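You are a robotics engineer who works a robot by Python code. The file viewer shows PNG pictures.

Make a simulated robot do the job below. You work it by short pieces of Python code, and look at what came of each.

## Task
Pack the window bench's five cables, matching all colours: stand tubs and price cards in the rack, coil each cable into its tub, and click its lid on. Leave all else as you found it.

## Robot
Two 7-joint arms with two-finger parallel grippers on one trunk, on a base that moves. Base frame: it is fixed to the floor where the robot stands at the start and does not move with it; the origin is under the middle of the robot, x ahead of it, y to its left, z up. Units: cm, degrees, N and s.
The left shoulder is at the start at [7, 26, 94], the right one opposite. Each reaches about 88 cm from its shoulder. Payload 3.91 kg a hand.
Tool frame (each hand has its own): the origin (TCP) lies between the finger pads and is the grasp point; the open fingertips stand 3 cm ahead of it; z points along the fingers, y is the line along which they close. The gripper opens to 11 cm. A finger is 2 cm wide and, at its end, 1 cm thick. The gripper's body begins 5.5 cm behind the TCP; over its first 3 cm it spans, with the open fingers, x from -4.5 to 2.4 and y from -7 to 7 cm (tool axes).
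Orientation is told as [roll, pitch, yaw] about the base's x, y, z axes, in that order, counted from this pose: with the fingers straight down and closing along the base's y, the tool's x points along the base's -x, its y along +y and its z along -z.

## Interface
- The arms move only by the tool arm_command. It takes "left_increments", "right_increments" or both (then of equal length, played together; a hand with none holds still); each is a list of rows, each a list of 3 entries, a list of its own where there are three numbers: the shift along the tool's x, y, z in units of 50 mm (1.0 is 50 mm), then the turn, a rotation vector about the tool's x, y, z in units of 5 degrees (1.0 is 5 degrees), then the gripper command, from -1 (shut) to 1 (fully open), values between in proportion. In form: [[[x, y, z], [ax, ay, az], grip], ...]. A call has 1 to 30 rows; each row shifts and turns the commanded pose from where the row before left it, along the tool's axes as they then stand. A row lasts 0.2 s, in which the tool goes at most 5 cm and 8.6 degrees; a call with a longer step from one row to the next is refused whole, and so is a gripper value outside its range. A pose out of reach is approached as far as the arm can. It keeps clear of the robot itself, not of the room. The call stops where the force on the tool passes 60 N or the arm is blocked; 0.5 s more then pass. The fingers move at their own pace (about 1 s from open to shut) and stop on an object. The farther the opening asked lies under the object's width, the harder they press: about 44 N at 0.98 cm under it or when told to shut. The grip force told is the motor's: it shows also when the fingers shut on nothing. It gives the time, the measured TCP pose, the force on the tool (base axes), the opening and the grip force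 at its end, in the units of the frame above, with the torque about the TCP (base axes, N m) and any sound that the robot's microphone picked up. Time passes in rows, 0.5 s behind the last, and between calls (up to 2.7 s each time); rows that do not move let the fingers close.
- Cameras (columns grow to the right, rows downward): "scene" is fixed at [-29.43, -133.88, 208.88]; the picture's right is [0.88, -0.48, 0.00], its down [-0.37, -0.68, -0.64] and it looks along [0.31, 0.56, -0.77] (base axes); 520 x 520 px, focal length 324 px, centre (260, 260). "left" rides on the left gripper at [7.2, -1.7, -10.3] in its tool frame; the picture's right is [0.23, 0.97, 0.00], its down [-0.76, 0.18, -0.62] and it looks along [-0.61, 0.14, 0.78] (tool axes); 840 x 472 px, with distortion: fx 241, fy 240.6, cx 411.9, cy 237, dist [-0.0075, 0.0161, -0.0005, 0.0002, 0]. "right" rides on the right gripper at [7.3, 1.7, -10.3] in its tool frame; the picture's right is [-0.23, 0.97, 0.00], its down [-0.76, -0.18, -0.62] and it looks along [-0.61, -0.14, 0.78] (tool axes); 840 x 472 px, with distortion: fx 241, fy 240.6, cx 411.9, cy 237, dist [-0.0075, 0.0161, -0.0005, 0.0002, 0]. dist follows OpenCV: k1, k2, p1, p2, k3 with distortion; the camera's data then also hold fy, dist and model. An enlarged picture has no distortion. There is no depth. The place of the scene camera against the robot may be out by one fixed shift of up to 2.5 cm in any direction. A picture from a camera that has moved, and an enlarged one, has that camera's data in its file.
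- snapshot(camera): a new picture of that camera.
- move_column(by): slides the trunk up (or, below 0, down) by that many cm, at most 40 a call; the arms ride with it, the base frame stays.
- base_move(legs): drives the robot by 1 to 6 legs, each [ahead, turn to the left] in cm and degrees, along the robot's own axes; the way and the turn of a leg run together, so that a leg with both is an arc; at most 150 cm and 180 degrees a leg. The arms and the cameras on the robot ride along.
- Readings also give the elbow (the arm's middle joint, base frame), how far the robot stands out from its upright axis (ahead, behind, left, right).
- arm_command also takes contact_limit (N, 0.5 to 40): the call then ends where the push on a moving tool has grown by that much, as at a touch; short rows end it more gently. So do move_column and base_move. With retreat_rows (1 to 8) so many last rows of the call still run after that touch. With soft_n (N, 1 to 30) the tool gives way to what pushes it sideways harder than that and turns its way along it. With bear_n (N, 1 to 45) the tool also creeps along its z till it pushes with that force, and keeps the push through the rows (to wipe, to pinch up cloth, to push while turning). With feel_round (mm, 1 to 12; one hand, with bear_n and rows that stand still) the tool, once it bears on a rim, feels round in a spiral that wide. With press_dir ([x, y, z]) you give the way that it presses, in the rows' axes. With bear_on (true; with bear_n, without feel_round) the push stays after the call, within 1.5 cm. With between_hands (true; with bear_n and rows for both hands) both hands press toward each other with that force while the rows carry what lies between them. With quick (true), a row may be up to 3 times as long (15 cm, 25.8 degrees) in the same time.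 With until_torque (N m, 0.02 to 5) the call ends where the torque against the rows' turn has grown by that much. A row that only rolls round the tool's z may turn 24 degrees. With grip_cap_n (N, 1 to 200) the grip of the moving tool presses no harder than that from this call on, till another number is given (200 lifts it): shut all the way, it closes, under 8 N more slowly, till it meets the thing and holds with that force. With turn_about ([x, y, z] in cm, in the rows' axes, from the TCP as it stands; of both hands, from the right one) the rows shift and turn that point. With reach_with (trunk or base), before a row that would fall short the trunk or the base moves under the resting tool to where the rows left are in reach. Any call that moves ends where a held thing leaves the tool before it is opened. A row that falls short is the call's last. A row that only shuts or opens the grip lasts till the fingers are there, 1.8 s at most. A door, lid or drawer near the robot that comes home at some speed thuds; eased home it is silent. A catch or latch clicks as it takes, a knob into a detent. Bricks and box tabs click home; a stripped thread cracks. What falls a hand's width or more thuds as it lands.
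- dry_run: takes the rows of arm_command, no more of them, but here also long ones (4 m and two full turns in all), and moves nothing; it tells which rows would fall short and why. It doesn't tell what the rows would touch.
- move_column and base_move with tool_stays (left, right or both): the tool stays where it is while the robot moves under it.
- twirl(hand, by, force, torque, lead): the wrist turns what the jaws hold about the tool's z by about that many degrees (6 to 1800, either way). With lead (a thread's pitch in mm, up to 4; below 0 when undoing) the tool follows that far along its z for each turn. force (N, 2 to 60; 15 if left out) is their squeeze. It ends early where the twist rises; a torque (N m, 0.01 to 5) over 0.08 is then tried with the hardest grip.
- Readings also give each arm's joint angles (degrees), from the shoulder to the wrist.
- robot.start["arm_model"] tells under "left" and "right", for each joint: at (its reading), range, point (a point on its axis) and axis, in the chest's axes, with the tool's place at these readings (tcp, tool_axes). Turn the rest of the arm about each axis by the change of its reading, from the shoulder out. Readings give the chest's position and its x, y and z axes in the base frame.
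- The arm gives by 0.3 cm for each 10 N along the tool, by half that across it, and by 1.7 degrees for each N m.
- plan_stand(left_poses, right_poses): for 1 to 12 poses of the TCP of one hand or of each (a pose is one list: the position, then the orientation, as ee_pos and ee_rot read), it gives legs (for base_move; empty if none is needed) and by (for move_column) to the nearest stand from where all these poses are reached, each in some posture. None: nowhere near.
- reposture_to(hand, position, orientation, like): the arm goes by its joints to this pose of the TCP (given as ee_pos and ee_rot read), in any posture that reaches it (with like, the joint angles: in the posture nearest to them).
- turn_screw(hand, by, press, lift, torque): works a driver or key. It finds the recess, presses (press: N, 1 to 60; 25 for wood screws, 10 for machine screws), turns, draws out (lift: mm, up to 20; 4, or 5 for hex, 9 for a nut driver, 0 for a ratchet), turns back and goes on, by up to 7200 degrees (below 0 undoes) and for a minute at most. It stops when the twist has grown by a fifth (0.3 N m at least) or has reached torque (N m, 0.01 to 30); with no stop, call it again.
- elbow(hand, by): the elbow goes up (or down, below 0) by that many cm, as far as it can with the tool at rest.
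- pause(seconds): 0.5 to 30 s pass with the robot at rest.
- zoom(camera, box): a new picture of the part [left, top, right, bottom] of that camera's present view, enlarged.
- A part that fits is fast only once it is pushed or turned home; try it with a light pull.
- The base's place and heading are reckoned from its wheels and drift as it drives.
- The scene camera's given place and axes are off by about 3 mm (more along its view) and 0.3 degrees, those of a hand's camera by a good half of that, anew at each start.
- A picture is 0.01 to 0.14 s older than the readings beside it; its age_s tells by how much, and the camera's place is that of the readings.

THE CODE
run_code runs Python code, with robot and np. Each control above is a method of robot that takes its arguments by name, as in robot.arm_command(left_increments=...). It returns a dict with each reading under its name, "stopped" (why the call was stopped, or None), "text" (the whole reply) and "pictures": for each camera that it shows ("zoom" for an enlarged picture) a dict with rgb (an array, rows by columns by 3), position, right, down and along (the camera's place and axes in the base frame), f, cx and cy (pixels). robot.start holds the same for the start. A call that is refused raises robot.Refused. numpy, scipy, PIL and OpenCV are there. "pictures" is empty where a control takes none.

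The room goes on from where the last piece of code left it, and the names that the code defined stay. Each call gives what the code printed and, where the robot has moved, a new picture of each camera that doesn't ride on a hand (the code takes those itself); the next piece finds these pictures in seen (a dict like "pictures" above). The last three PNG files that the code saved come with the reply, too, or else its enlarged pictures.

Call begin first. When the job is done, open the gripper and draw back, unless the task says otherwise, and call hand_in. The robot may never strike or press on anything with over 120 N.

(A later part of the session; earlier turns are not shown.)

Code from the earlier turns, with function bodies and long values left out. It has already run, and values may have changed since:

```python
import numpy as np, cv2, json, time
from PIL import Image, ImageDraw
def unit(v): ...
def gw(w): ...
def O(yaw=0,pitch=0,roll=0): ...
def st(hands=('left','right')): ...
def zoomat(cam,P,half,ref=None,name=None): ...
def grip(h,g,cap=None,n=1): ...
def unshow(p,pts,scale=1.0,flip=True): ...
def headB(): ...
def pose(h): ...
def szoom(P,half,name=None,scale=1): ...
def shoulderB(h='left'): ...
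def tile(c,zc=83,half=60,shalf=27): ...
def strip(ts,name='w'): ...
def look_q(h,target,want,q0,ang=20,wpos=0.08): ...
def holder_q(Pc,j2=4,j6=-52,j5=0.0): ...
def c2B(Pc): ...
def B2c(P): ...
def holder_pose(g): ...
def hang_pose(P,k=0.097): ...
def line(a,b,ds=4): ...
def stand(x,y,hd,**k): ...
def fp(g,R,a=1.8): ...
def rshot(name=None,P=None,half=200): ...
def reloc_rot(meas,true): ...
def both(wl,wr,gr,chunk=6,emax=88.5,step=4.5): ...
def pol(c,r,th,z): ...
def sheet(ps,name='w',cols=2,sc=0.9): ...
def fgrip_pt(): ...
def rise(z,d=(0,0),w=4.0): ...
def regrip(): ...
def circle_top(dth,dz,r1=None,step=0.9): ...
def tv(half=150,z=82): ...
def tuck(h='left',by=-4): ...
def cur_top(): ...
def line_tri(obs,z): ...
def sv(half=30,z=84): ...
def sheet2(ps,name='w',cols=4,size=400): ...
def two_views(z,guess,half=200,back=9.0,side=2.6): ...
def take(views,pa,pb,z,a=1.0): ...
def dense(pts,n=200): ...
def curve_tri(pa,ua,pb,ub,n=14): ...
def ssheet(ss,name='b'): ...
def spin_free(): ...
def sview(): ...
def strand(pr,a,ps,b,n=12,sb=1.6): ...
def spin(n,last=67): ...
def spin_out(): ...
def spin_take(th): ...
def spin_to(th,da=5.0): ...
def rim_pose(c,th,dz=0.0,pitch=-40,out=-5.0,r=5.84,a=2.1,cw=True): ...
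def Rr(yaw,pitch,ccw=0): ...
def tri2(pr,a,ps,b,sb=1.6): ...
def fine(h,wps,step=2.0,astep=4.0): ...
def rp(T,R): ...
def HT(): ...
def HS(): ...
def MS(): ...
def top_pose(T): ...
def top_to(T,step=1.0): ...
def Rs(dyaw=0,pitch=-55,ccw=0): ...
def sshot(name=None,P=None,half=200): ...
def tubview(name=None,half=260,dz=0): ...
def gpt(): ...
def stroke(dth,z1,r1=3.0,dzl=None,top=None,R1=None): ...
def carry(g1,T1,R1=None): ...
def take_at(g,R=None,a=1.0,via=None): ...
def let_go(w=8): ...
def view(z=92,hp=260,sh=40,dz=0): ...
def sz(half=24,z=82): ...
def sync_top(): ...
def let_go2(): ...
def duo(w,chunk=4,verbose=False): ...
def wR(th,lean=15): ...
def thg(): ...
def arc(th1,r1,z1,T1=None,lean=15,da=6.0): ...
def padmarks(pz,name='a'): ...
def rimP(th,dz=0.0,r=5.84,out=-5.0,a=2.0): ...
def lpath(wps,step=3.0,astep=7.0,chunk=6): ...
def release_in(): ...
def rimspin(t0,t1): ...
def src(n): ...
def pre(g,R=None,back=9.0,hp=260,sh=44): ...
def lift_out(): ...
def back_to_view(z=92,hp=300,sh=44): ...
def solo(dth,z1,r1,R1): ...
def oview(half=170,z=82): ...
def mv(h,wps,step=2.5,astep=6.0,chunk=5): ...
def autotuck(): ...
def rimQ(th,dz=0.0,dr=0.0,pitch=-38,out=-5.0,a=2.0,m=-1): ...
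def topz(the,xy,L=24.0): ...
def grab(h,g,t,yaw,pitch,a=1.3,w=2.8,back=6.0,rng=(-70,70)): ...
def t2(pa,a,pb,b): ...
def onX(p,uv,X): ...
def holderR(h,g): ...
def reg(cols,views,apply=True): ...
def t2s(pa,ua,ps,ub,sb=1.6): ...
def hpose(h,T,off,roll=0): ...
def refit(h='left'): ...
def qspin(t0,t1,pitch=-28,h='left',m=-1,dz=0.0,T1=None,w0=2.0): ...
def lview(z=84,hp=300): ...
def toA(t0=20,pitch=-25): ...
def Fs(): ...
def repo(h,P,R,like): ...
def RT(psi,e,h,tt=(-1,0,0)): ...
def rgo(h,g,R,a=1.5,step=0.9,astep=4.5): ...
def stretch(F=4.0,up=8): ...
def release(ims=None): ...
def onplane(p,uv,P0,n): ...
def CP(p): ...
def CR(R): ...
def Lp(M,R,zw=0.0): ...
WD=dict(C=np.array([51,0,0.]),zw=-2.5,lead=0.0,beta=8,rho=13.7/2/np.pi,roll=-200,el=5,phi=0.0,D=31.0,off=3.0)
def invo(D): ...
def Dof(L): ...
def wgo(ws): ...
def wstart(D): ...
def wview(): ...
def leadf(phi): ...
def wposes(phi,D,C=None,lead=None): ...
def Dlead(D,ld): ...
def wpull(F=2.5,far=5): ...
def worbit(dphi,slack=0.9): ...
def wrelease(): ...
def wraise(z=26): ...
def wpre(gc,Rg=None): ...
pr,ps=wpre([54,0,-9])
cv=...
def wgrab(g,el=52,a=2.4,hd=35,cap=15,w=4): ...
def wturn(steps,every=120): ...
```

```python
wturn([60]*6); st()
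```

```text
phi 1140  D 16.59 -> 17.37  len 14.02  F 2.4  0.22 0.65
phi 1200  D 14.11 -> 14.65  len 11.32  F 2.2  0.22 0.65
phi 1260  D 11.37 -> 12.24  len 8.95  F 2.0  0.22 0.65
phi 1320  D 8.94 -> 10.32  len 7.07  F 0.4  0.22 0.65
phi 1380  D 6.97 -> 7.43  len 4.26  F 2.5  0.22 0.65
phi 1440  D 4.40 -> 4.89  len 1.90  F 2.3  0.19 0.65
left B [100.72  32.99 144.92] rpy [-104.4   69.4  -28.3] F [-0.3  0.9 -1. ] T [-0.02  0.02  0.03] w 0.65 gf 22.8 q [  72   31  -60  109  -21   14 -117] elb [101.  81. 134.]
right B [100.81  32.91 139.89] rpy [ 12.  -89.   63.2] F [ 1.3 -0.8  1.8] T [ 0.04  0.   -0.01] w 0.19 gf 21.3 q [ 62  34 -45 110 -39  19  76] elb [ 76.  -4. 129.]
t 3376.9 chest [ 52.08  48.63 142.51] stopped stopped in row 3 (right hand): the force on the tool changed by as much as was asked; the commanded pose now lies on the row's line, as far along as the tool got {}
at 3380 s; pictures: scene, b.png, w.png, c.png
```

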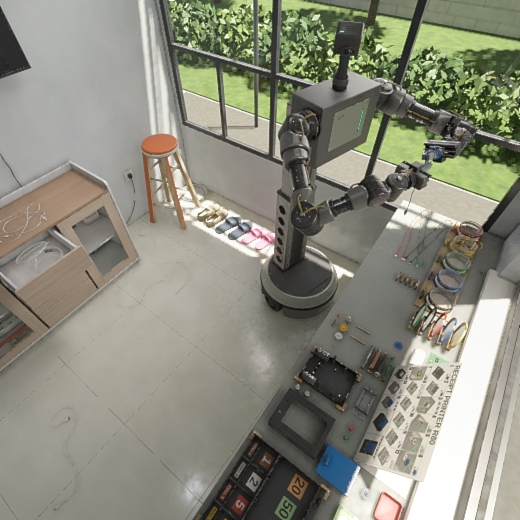

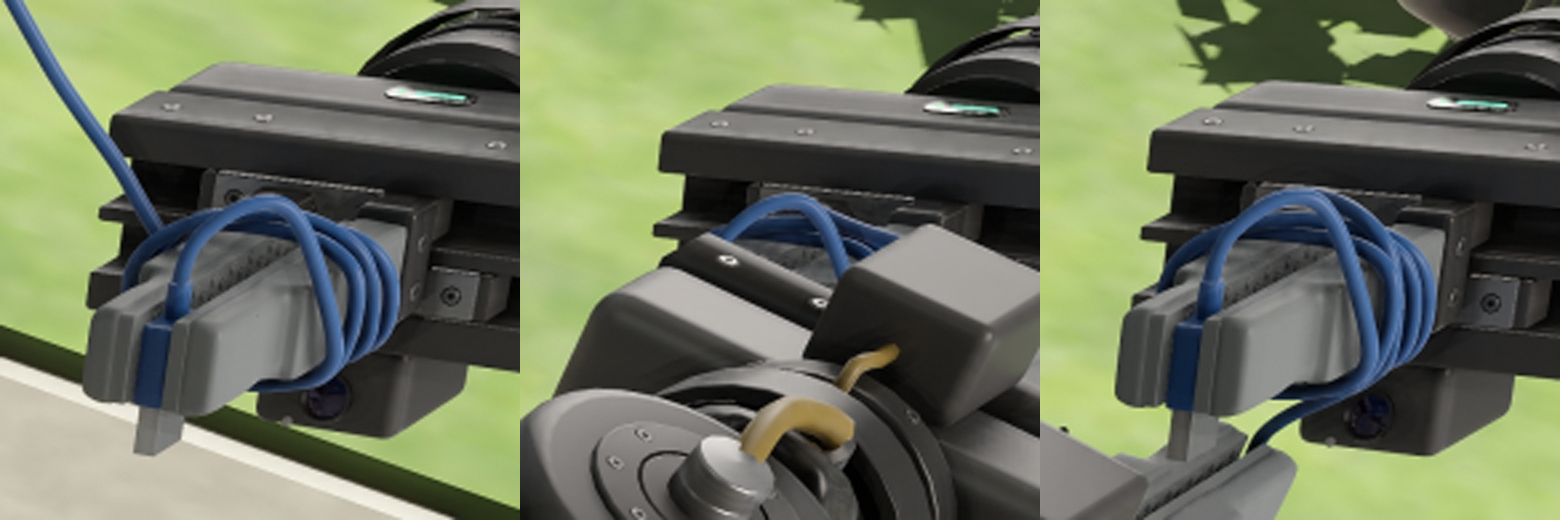

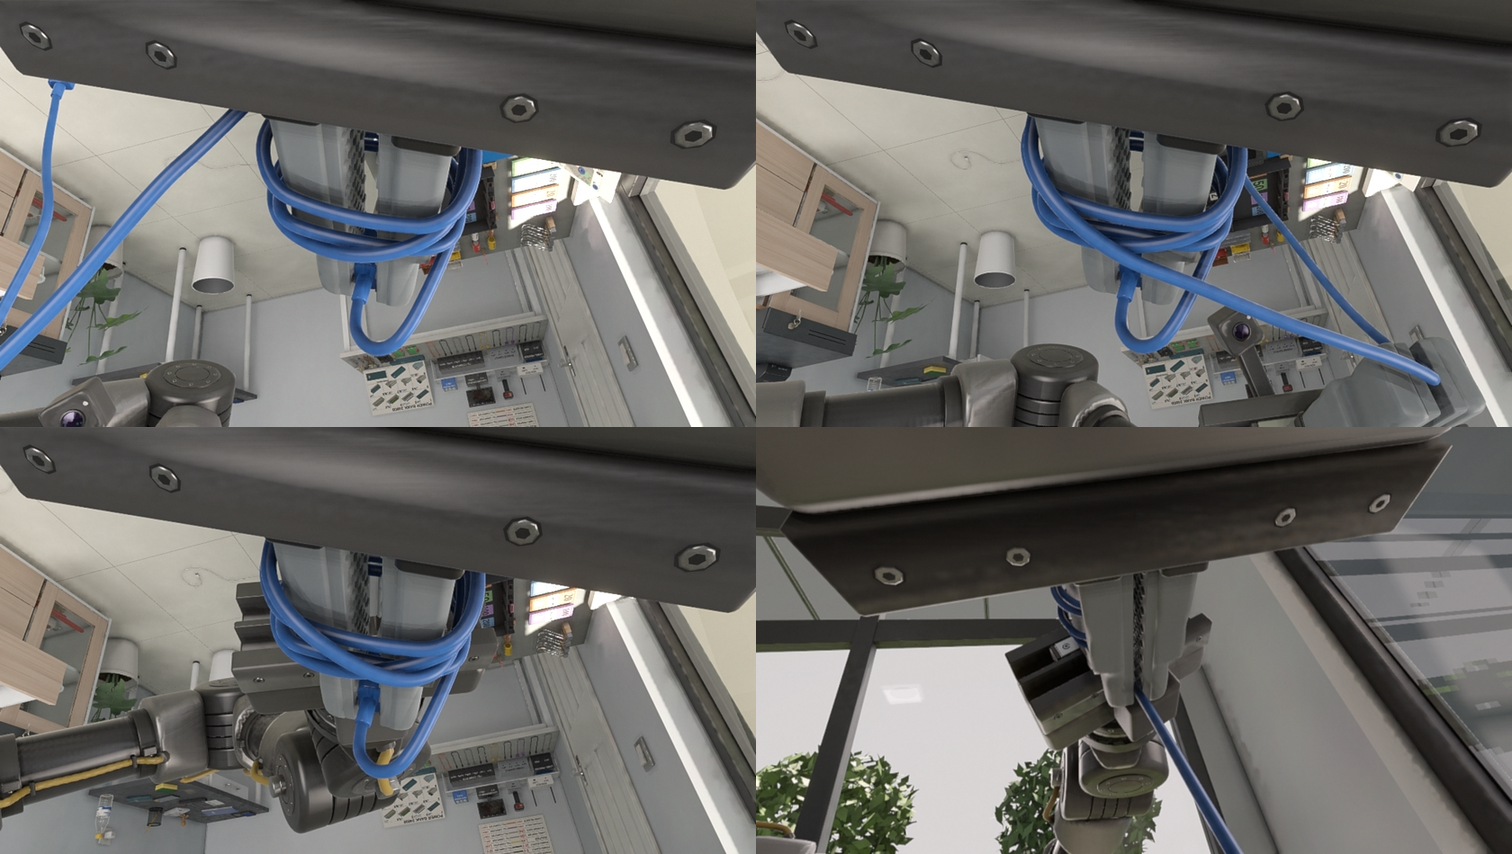

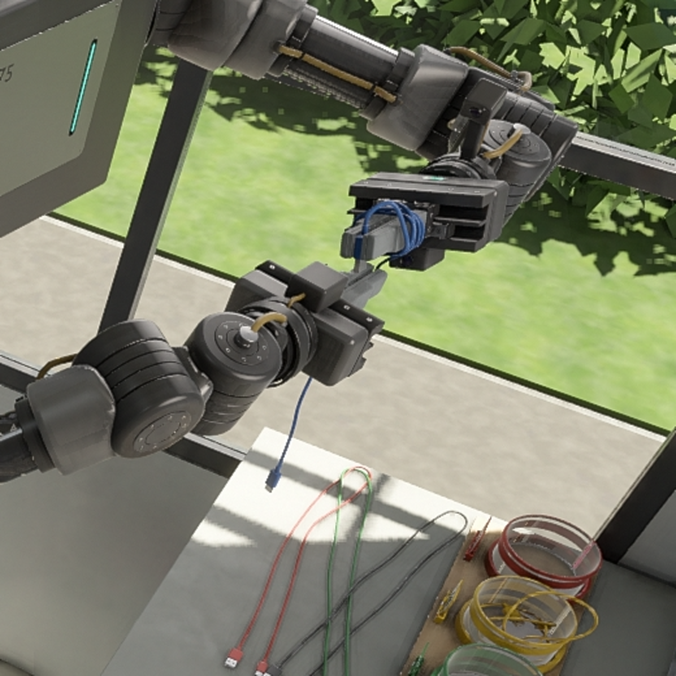

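```python
grip('right',gw(0.8),n=1); p,R=pose('right'); mv('right',[(p-[0,0,1.5],R)]); wrelease(); wraise(17); s1,a1=wview()
pr,ps=wpre([54,0,-12]); I=Image.new('RGB',(520+840,520)); I.paste(Image.fromarray(s1['rgb']),(0,0)); I.paste(Image.fromarray(a1['rgb'][::-1,::-1].copy()),(520,0)); I.save('b.png'); st()
```

```text
left B [102.2  32.9 160.1] rpy [-128.2   65.2  -40.4] F [-0.  -1.1 -0.3] T [0.02 0.02 0.  ] w 0.65 gf 22.8 q [  82   27  -52  109  -20    1 -106] elb [103.  78. 140.]
right B [ 94.86  31.23 128.81] rpy [ 180.   -40.  -159.9] F [-0.4  0.3  0.2] T [-0.02  0.03  0.05] w 5.02 gf 0.0 q [  6  12 -41 115  15  26  11] elb [ 56.  15. 105.]
t 3397.2 chest [ 51.97  48.63 142.46] stopped None {}
at 3398 s; pictures: scene, a.png, c.png, b.png
```

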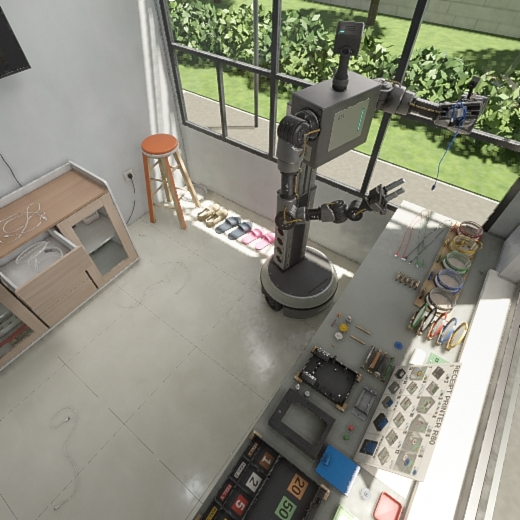

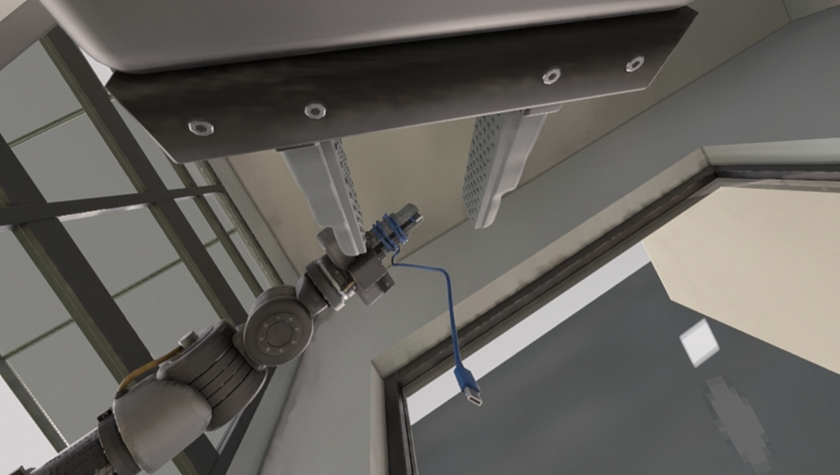

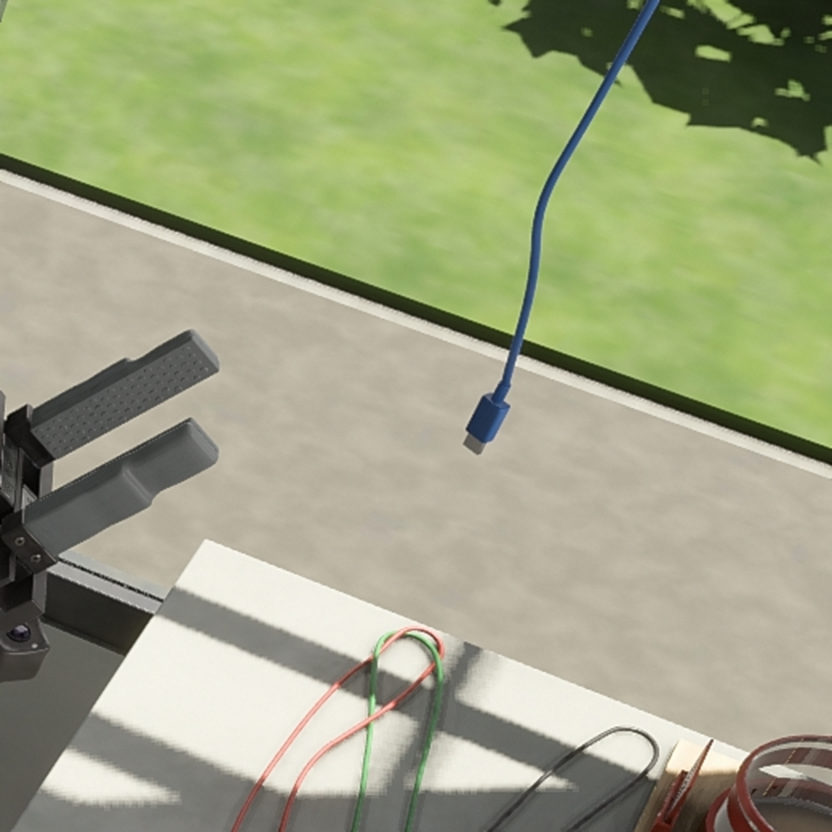

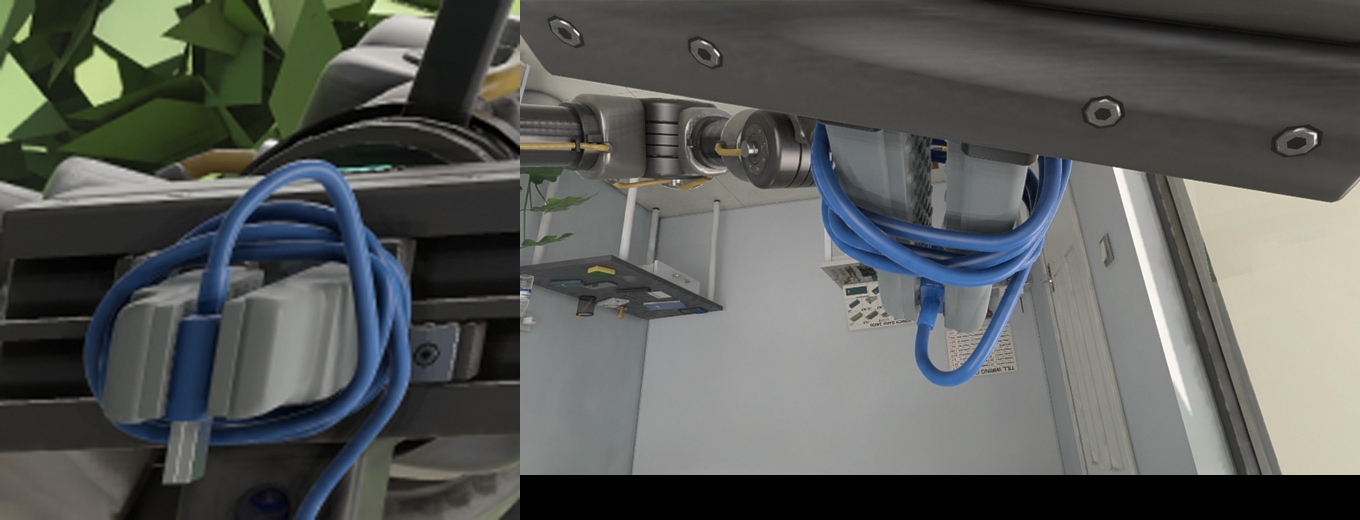

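```python
import inspect
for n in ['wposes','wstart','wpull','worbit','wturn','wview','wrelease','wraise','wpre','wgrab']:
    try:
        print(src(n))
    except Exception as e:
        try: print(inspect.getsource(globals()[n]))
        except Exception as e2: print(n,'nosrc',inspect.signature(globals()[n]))
print(WD)
for a,b in [((467,380),(488,418)),((458,365),(503,388)),((477,402),(473,450))]:
    print(t2s(pr,a,ps,unshow(ps,[b],1.6,False)[0]) if False else None)
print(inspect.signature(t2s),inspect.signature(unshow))
```

```text
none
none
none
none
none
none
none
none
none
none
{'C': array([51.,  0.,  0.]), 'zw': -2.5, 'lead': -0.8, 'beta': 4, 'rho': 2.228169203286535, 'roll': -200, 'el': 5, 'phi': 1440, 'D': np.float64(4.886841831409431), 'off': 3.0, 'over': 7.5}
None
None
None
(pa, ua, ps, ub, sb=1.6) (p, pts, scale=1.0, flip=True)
at 3398 s; pictures: none, as the robot has not moved
```

```python
for a,b in [((467,380),(488,418)),((458,365),(503,388)),((477,402),(473,450))]:
    print(t2s(pr,a,ps,b))
print(st())
```

```text
[106.08  33.81 132.48] gap 0.33
[106.08  33.81 132.48]
[106.03  33.93 133.83] gap 0.36
[106.03  33.93 133.83]
[106.15  33.81 130.95] gap 0.3
[106.15  33.81 130.95]
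left B [102.2  32.9 160.1] rpy [-128.2   65.2  -40.4] F [-0.  -1.1 -0.3] T [0.02 0.02 0.  ] w 0.65 gf 22.8 q [  82   27  -52  109  -20    1 -106] elb [103.  78. 140.]
right B [ 94.86  31.23 128.81] rpy [ 180.   -40.  -159.9] F [-0.4  0.3  0.2] T [-0.02  0.03  0.05] w 5.02 gf 0.0 q [  6  12 -41 115  15  26  11] elb [ 56.  15. 105.]
t 3397.2 chest [ 51.97  48.63 142.46] stopped None {}
None
at 3398 s; pictures: none, as the robot has not moved
```

```python
import dis
def brief(f):
    out=[]
    for i in dis.get_instructions(f):
        if i.opname in('LOAD_GLOBAL','LOAD_FAST','LOAD_CONST','LOAD_ATTR','LOAD_METHOD','LOAD_DEREF'): 
            if not hasattr(i.argval,'co_code'): out.append(str(i.argval))
        elif i.opname.startswith('STORE_FAST') or i.opname=='STORE_DEREF': out.append('->'+str(i.argval)+';')
        elif i.opname.startswith('BINARY_OP'): out.append(i.argrepr)
        elif i.opname.startswith('BINARY_'): out.append(i.opname[7:10].lower())
        elif i.opname.startswith('CALL'): out.append('()')
        elif i.opname=='RETURN_VALUE': out.append('RET')
        elif i.opname=='STORE_SUBSCR': out.append('=[];')
        elif i.opname=='COMPARE_OP': out.append(i.argrepr)
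        elif i.opname=='UNARY_NEGATIVE': out.append('neg')
    return ' '.join(out)
for n in ['wposes','wstart','wpull','worbit','wturn','wrelease','wraise','wpre','wgrab','Lp','Rr']:
    print(n,':',brief(globals()[n]),'\n')
```

```text
wposes : np sin np radians phi () () ->s; np clip D 14 - 18 / 0 1.2 () ->('k', 'lead'); leadf phi () lead ->ld; _wposes WD C sub np array 3.0 s * k * 0.4 ld * -8 abs s () * k * s 0 bool(>) 1 0.6 * () + ld () RET 

wstart : wposes WD phi sub D () ->('l', 'r'); ->u; fine left l 2.0 5 () ->fl; fine right r 2.0 5 () ->fr; duo ('left', 'right') () D WD D =[]; 

wpull : pose left () ->('pl', 'RL'); pose right () ->('p', 'R'); unit p WD off sub R None None 2 sub * + pl WD zw sub RL None None 2 sub * + - () ->u; go right u * + R 0.35 True F False ('step', 'quiet', 'contact_limit', 'check') () ->rr; EST pop right None () pose left () ->('pl', 'RL'); pose right () ->('pr_', 'RR'); np linalg norm pr_ WD off sub RR None None 2 sub * + pl WD zw sub RL None None 2 sub * + - () ->D; print phi %4d  D %.2f -> %.2f  len %.2f  F %.1f WD phi sub WD D sub D invo D () np linalg norm FT right () 0 sub () % rr stopped sub  NO TENSION S right_gripper_width sub S left_gripper_width sub () D WD D =[]; bool rr stopped sub () RET 

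worbit : invo WD D sub () ->L0; int np ceil max np radians dphi () WD D sub * 2 / 2.4 / dphi 12 / () () () ->n; ->ws; np linspace 0 1 n 1 + () 1 None sli ->s; max Dof L0 WD rho sub np radians * () * - slack min 1 3 s * () * - () WD get Dmin 4.4 () () ->D; WD phi sub * + ->ph; leadf ph () ->ld; min ld 0.6 D * () ->('ld', 'ws'); append wposes ph Dlead () ld ('lead',) () () wgo ws () WD phi sub dphi += =[]; WD D =[]; 

wturn : ->ss; ->ims; steps ->d; worbit d () wpull () ->ok; WD phi sub every % 0 bool(==) ok wview () ->('s', 'a'); ss append s () ims append a () ok ssheet ss -3 None sli () sheet ims -3 None sli zoomat right pose right () 0 sub 260 () + () szoom CP WD C sub (0, 0, 10) - () 80 c 1.3 () 

wrelease : grip right gw 0.8 () 1 ('n',) () grip right gw 4 () 2 ('n',) () pose right () ->('p', 'R'); mv right p 7 R None None 2 sub * - (0, 0, 2) - R 1.5 8 ('step', 'chunk') () 

wraise : mv left Lp 52 0 z Rr -80 -105 WD roll sub () WD zw sub () 1.8 5 10 ('step', 'astep', 'chunk') () 

wpre : Rg O 35 -140 () Rg ->Rg; np array gc float () ->gc; mv right Lp gc (7, 9, 0) - O 55 -115 () 2.2 () gw 5 () () Lp gc (7, 5, 0) - Rg 2.2 () 2.5 6 8 ('step', 'astep', 'chunk') () upd robot pause 2 ('seconds',) () () zoomat right CP gc (0, 0, 8) + () 330 a ('name',) () szoom CP gc (0, 0, 0) + () 44 c 1.6 () RET 

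wgrab : np array g float () ->g; CR O hd -90 el - () () ->R; unit np r_ R None 2 2 sub 0 sub () ->dh; mv right fp a () 6 dh * - R gw w () fp a () R 1.3 8 ('step', 'chunk') () zoomat right g 200 () ->a0; szoom g 16 () ->s0; grip right -1 cap 3 ('cap', 'n') () st right () zoomat right g 200 () ->a1; szoom g 16 () ->s1; sheet () ssheet () pose left () ->('pl', 'RL'); print dist np linalg norm - WD zw sub RL None None 2 sub * - () round 1 () () 

Lp : CP np array M float () None None 2 sub * - () CR R () RET 

Rr : O () Rz ccw neg () @ RET
at 3398 s; pictures: none, as the robot has not moved
```

```python
wgrab([106.08,33.81,132.4],el=60,a=1.9)
```

```text
right B [105.16  33.47 130.76] rpy [-179.9  -30.  -159.8] F [-0.5 -0.3  0.7] T [ 0.   -0.01 -0.03] w 1.07 gf 17.3 q [ 21   0 -38  90  15  41  15] elb [ 67.  20. 108.]
t 3408.5 chest [ 51.97  48.63 142.46] stopped None {}
dist 27.3
at 3409 s; pictures: scene, w.png, b.png
```

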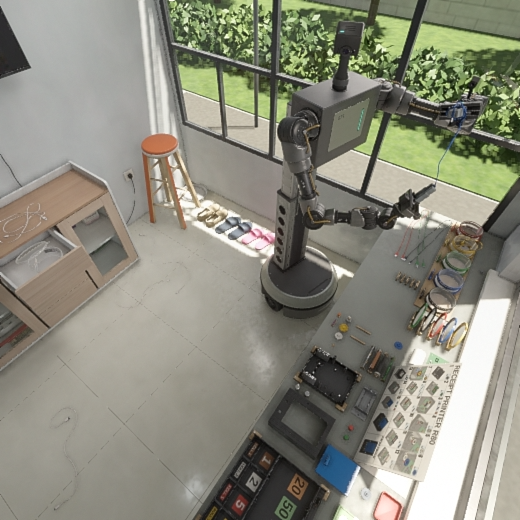

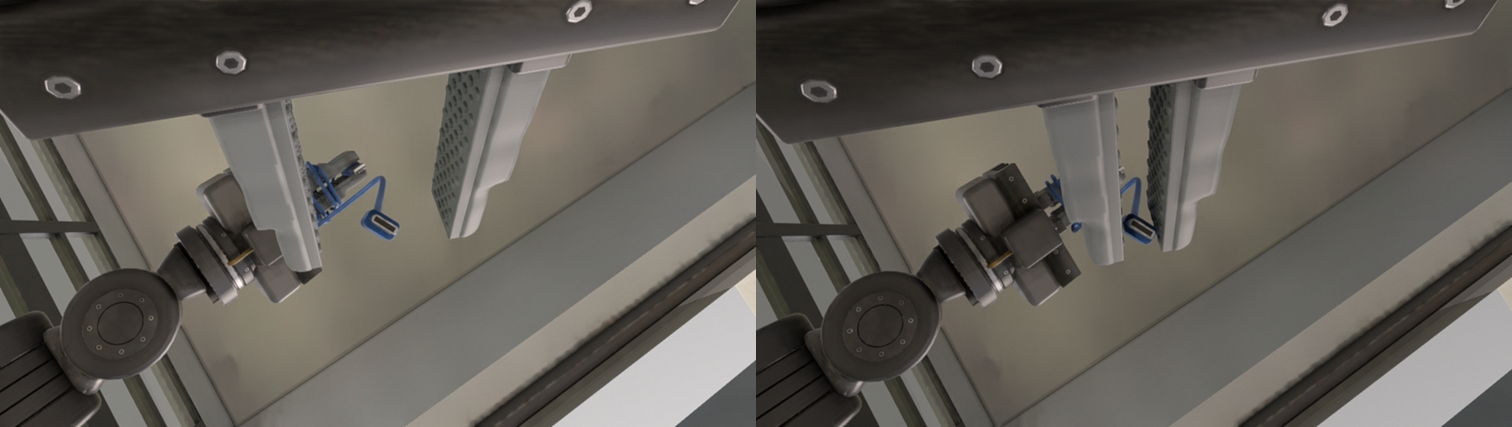

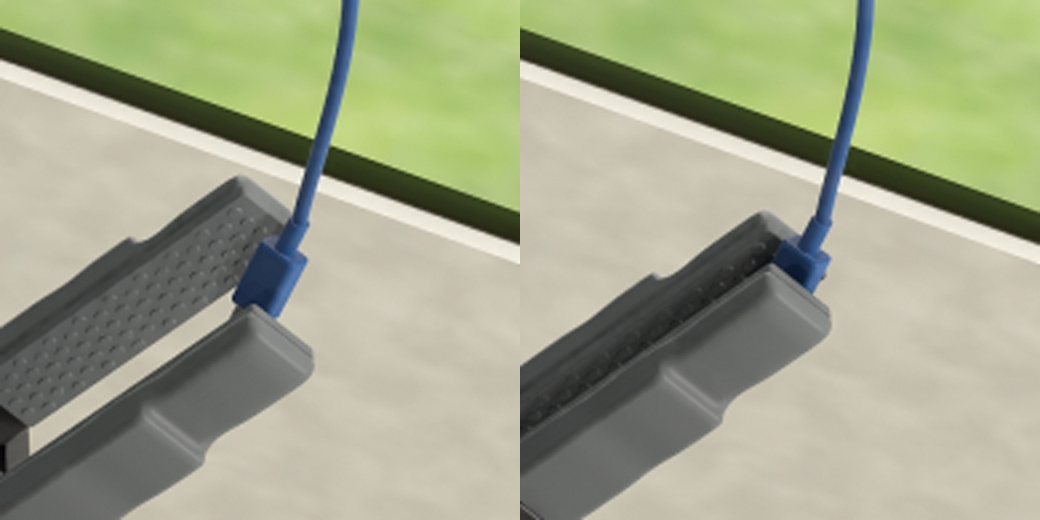

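```python
WD['over']=3.0
wstart(23.5)
ok=wpull()
s,a=wview()
ssheet([s]); sheet([a])
```

```text
phi 1440  D 23.50 -> 28.06  len 24.65  F 2.8  1.07 0.65
at 3423 s; pictures: scene, b.png, w.png
```

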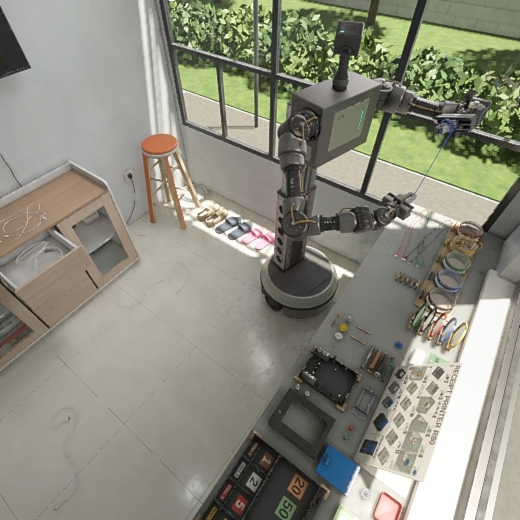

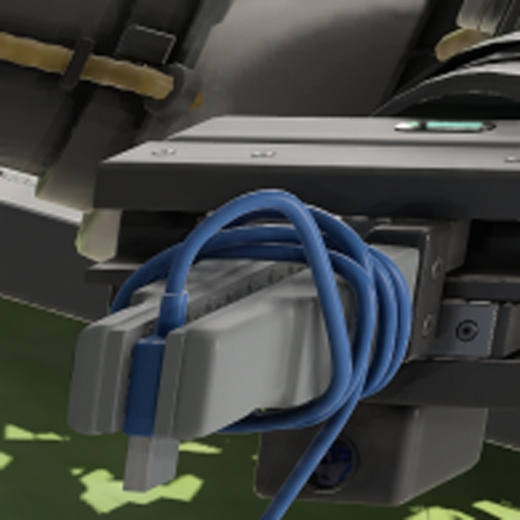

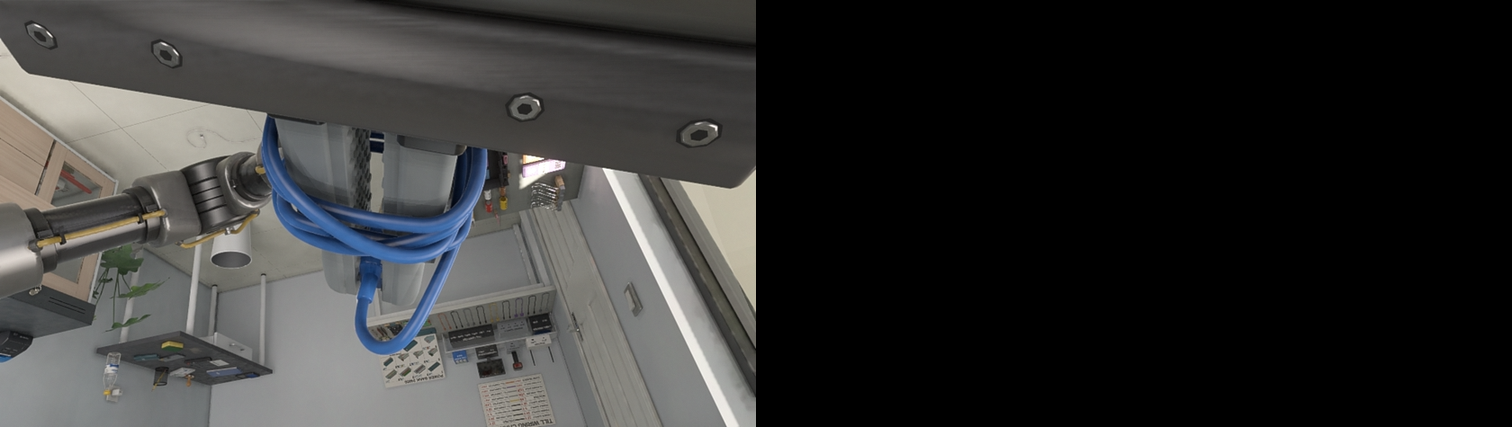

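```python
wturn([60]*6)
```

```text
phi 1500  D 24.82 -> 25.73  len 22.32  F 2.5  1.07 0.65
phi 1560  D 22.48 -> 22.85  len 19.46  F 2.4  1.07 0.65
phi 1620  D 19.60 -> 20.76  len 17.38  F 1.1  0.01 0.66
   >> heard: thud
phi 1680  D 17.50 -> 22.61  len 19.22  F 0.7 NO TENSION 0.01 0.66
at 3441 s; pictures: scene, b.png, w.png, c.png
```

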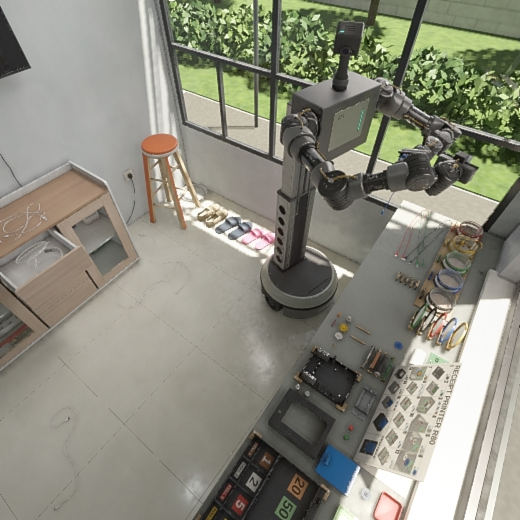

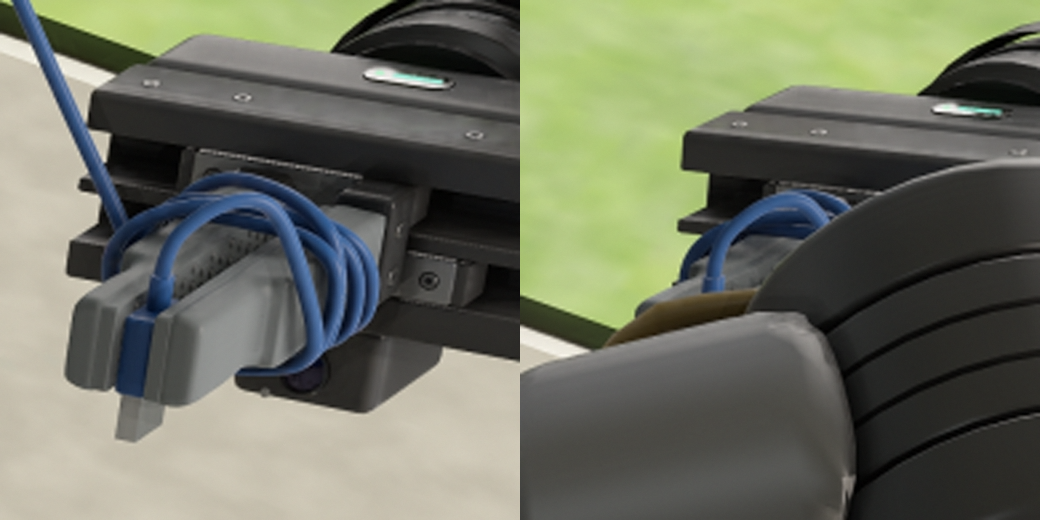

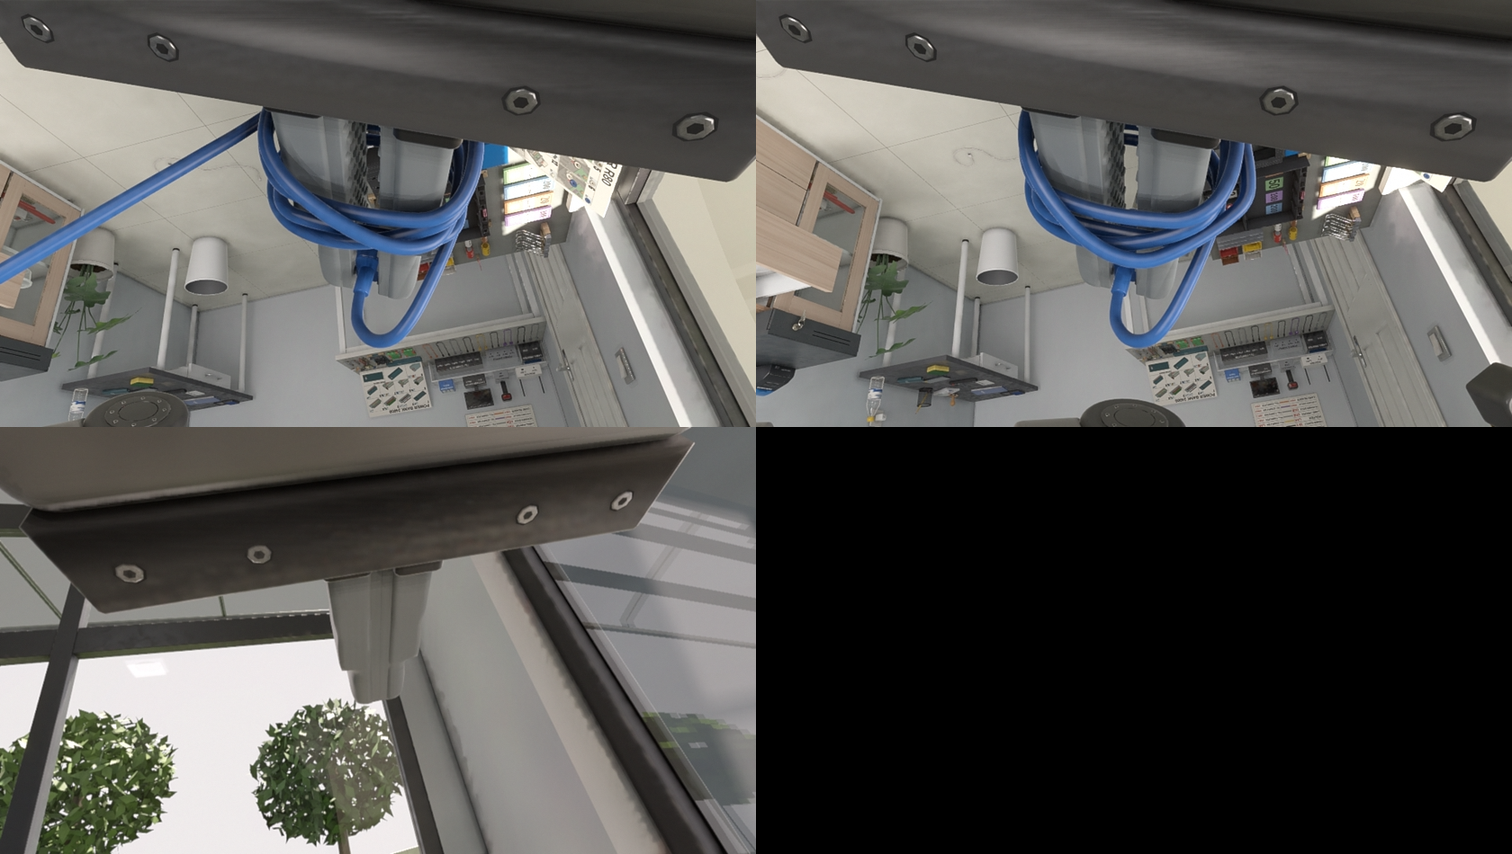

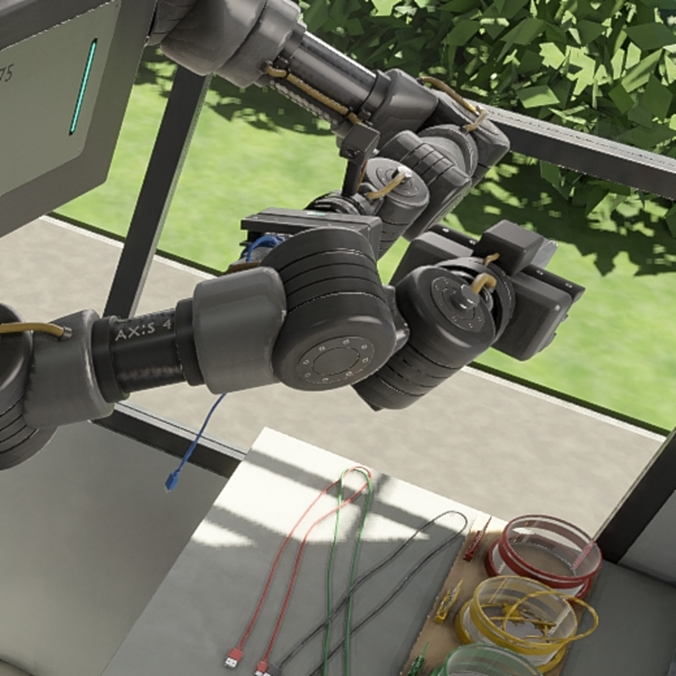

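```python
ws=[wposes(ph,D) for ph,D in zip(np.linspace(1690,1800,12),np.linspace(23,32,12))]
wgo(ws); WD['phi']=1800; WD['D']=32
grip('right',gw(4),n=1)
wraise(17)
pr,ps=wpre([54,0,-11])
st()
```

```text
left B [101.95  32.93 160.06] rpy [-128.1   65.3  -40.3] F [ 0.4 -0.9 -1. ] T [ 0.01 -0.03  0.03] w 0.66 gf 23.5 q [  85   29  -57  109  -15    1 -104] elb [103.  79. 141.]
right B [ 94.84  31.24 129.78] rpy [-179.9  -39.9 -160. ] F [ 0.1 -0.   0.5] T [-0.04 -0.03 -0.01] w 4.99 gf 0.0 q [  7  13 -42 117  17  24  11] elb [ 57.  14. 106.]
t 3456.3 chest [ 51.96  48.62 142.48] stopped None {}
at 3457 s; pictures: scene, a.png, c.png
```

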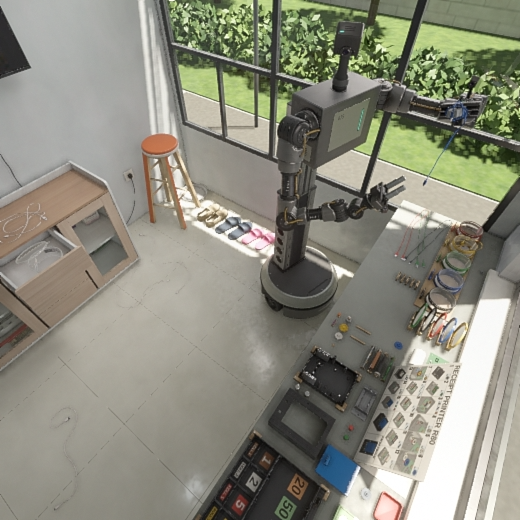

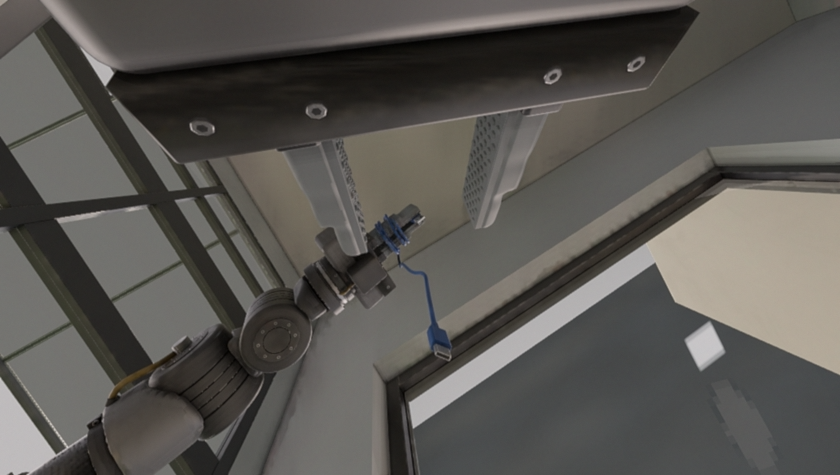

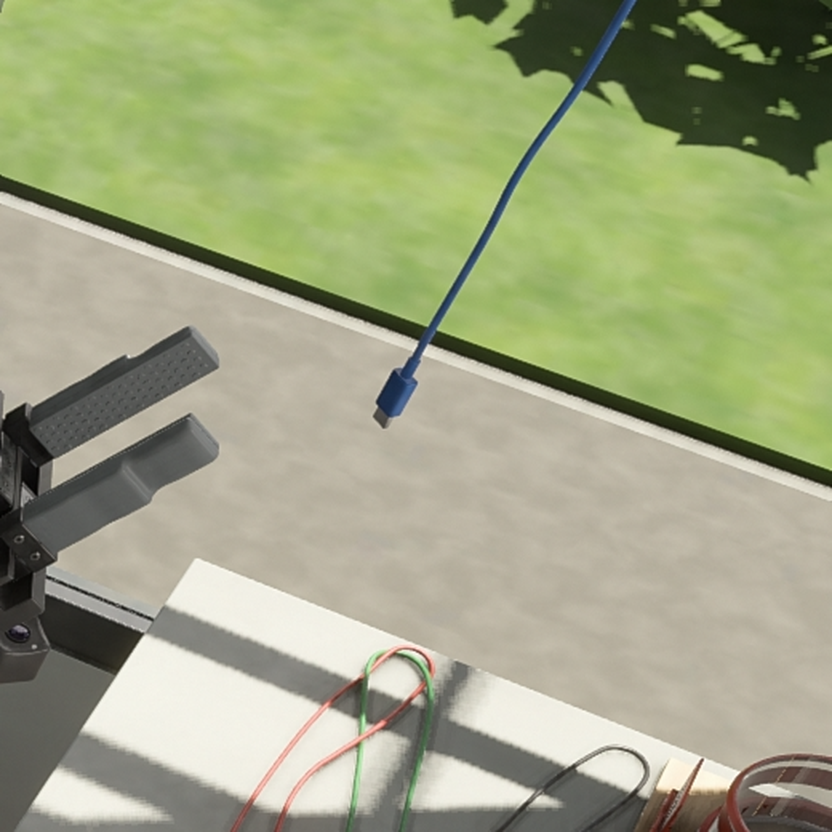

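```python
g=t2s(pr,(438,338),ps,(398,390))
tp=t2s(pr,(443,354),ps,(381,421))
z=zoomat('right',g,40,name='a')
print(z['f'],z['cx'],z['cy'],z['rgb'].shape)
```

```text
[102.7   33.81 133.15] gap 0.29
[102.61  33.84 131.65] gap 0.31
2531.5 587.2 1599.3 (475, 840, 3)
at 3460 s; pictures: a.png
```

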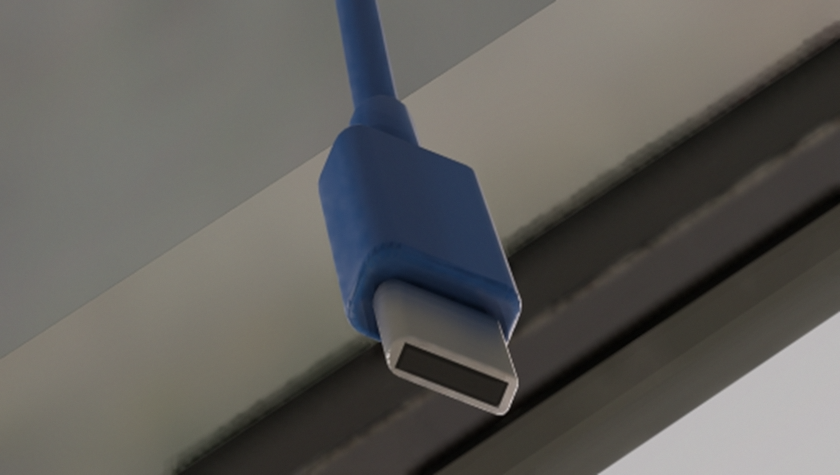

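```python
A_=onplane(z,(400,355),tp,[0,0,1]); B_=onplane(z,(505,395),tp,[0,0,1]); d=B_-A_
print(A_,B_,np.degrees(np.arctan2(d[1],d[0])),headB())
for hd in (35,10,0,-10,60,80):
    R=CR(O(hd,-150)); print(hd,np.round(R[:,1],2),np.degrees(np.arctan2(R[1,1],R[0,1])))
```

```text
[102.36  34.09 131.65] [102.93  33.69 131.65] -35.14607262112709 -14.770514589392349
35 [-0.34  0.94  0.  ] 110.15861161195701
10 [0.08 1.   0.  ] 85.15861161195701
0 [0.26 0.97 0.  ] 75.15861161195701
-10 [ 0.42  0.91 -0.  ] 65.15861161195701
60 [-0.71  0.71  0.  ] 135.158611611957
80 [-0.91  0.42  0.  ] 155.158611611957
at 3460 s; pictures: none, as the robot has not moved
```

```python
wgrab(g,el=66,a=1.3,hd=-12,cap=25)
```

```text
right B [102.23  34.11 131.96] rpy [-179.9  -24.1  153.1] F [ 0.4 -0.6  0.2] T [-0.01 -0.03  0.  ] w 0.53 gf 27.1 q [ 24  -8 -54  83  58  46 -10] elb [ 70.  26. 109.]
t 3471.6 chest [ 51.98  48.75 142.45] stopped None {}
dist 26.3
at 3472 s; pictures: scene, w.png, b.png
```

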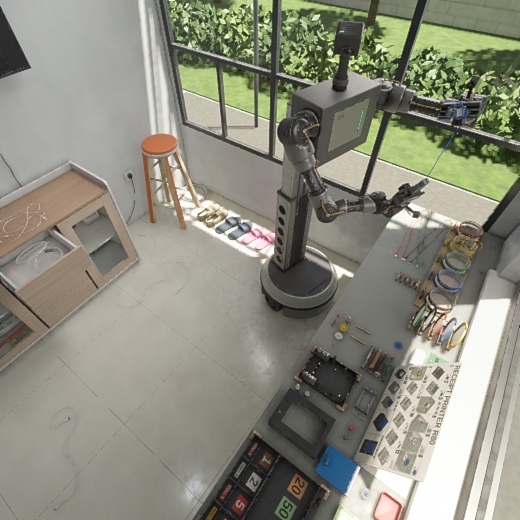

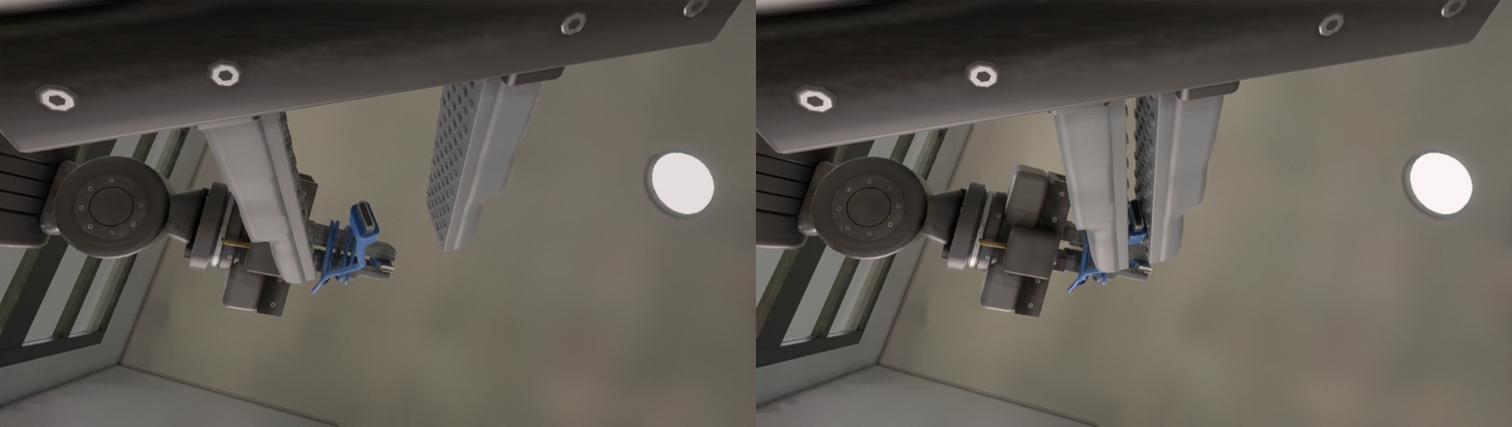

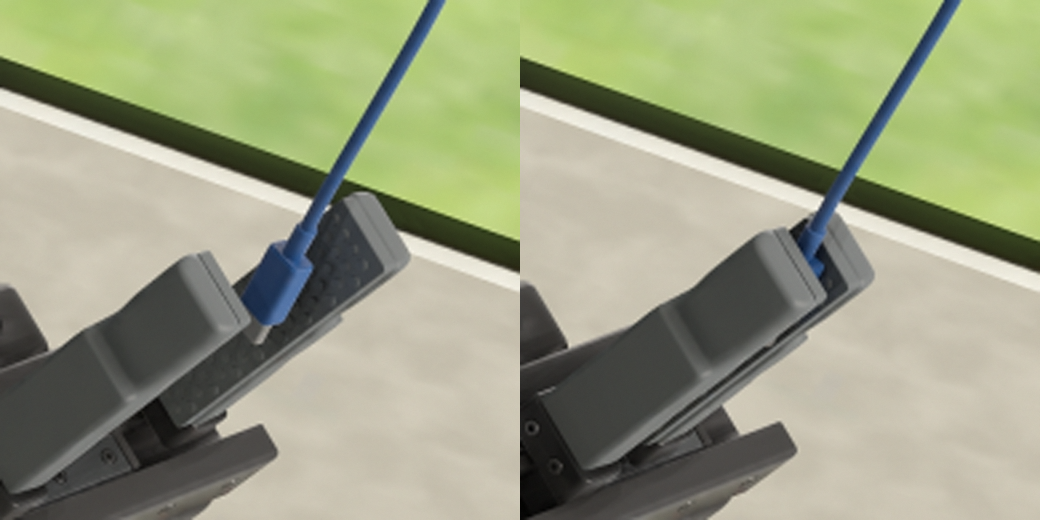

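```python
WD['phi']=1440
wstart(24)
ok=wpull()
if ok: wturn([60]*6)
```

```text
phi 1440  D 24.00 -> 25.97  len 22.56  F 1.8  0.53 0.65
phi 1500  D 22.72 -> 23.59  len 20.20  F 3.4  0.53 0.65
phi 1560  D 20.34 -> 20.84  len 17.46  F 4.0  0.53 0.65
phi 1620  D 17.58 -> 18.21  len 14.85  F 2.8  0.53 0.65
phi 1680  D 14.95 -> 16.30  len 12.95  F 1.8  0.53 0.65
phi 1740  D 13.03 -> 14.82  len 11.48  F 2.1  0.53 0.65
phi 1800  D 11.54 -> 12.63  len 9.33  F 2.0  0.53 0.65
at 3511 s; pictures: scene, b.png, w.png, c.png
```

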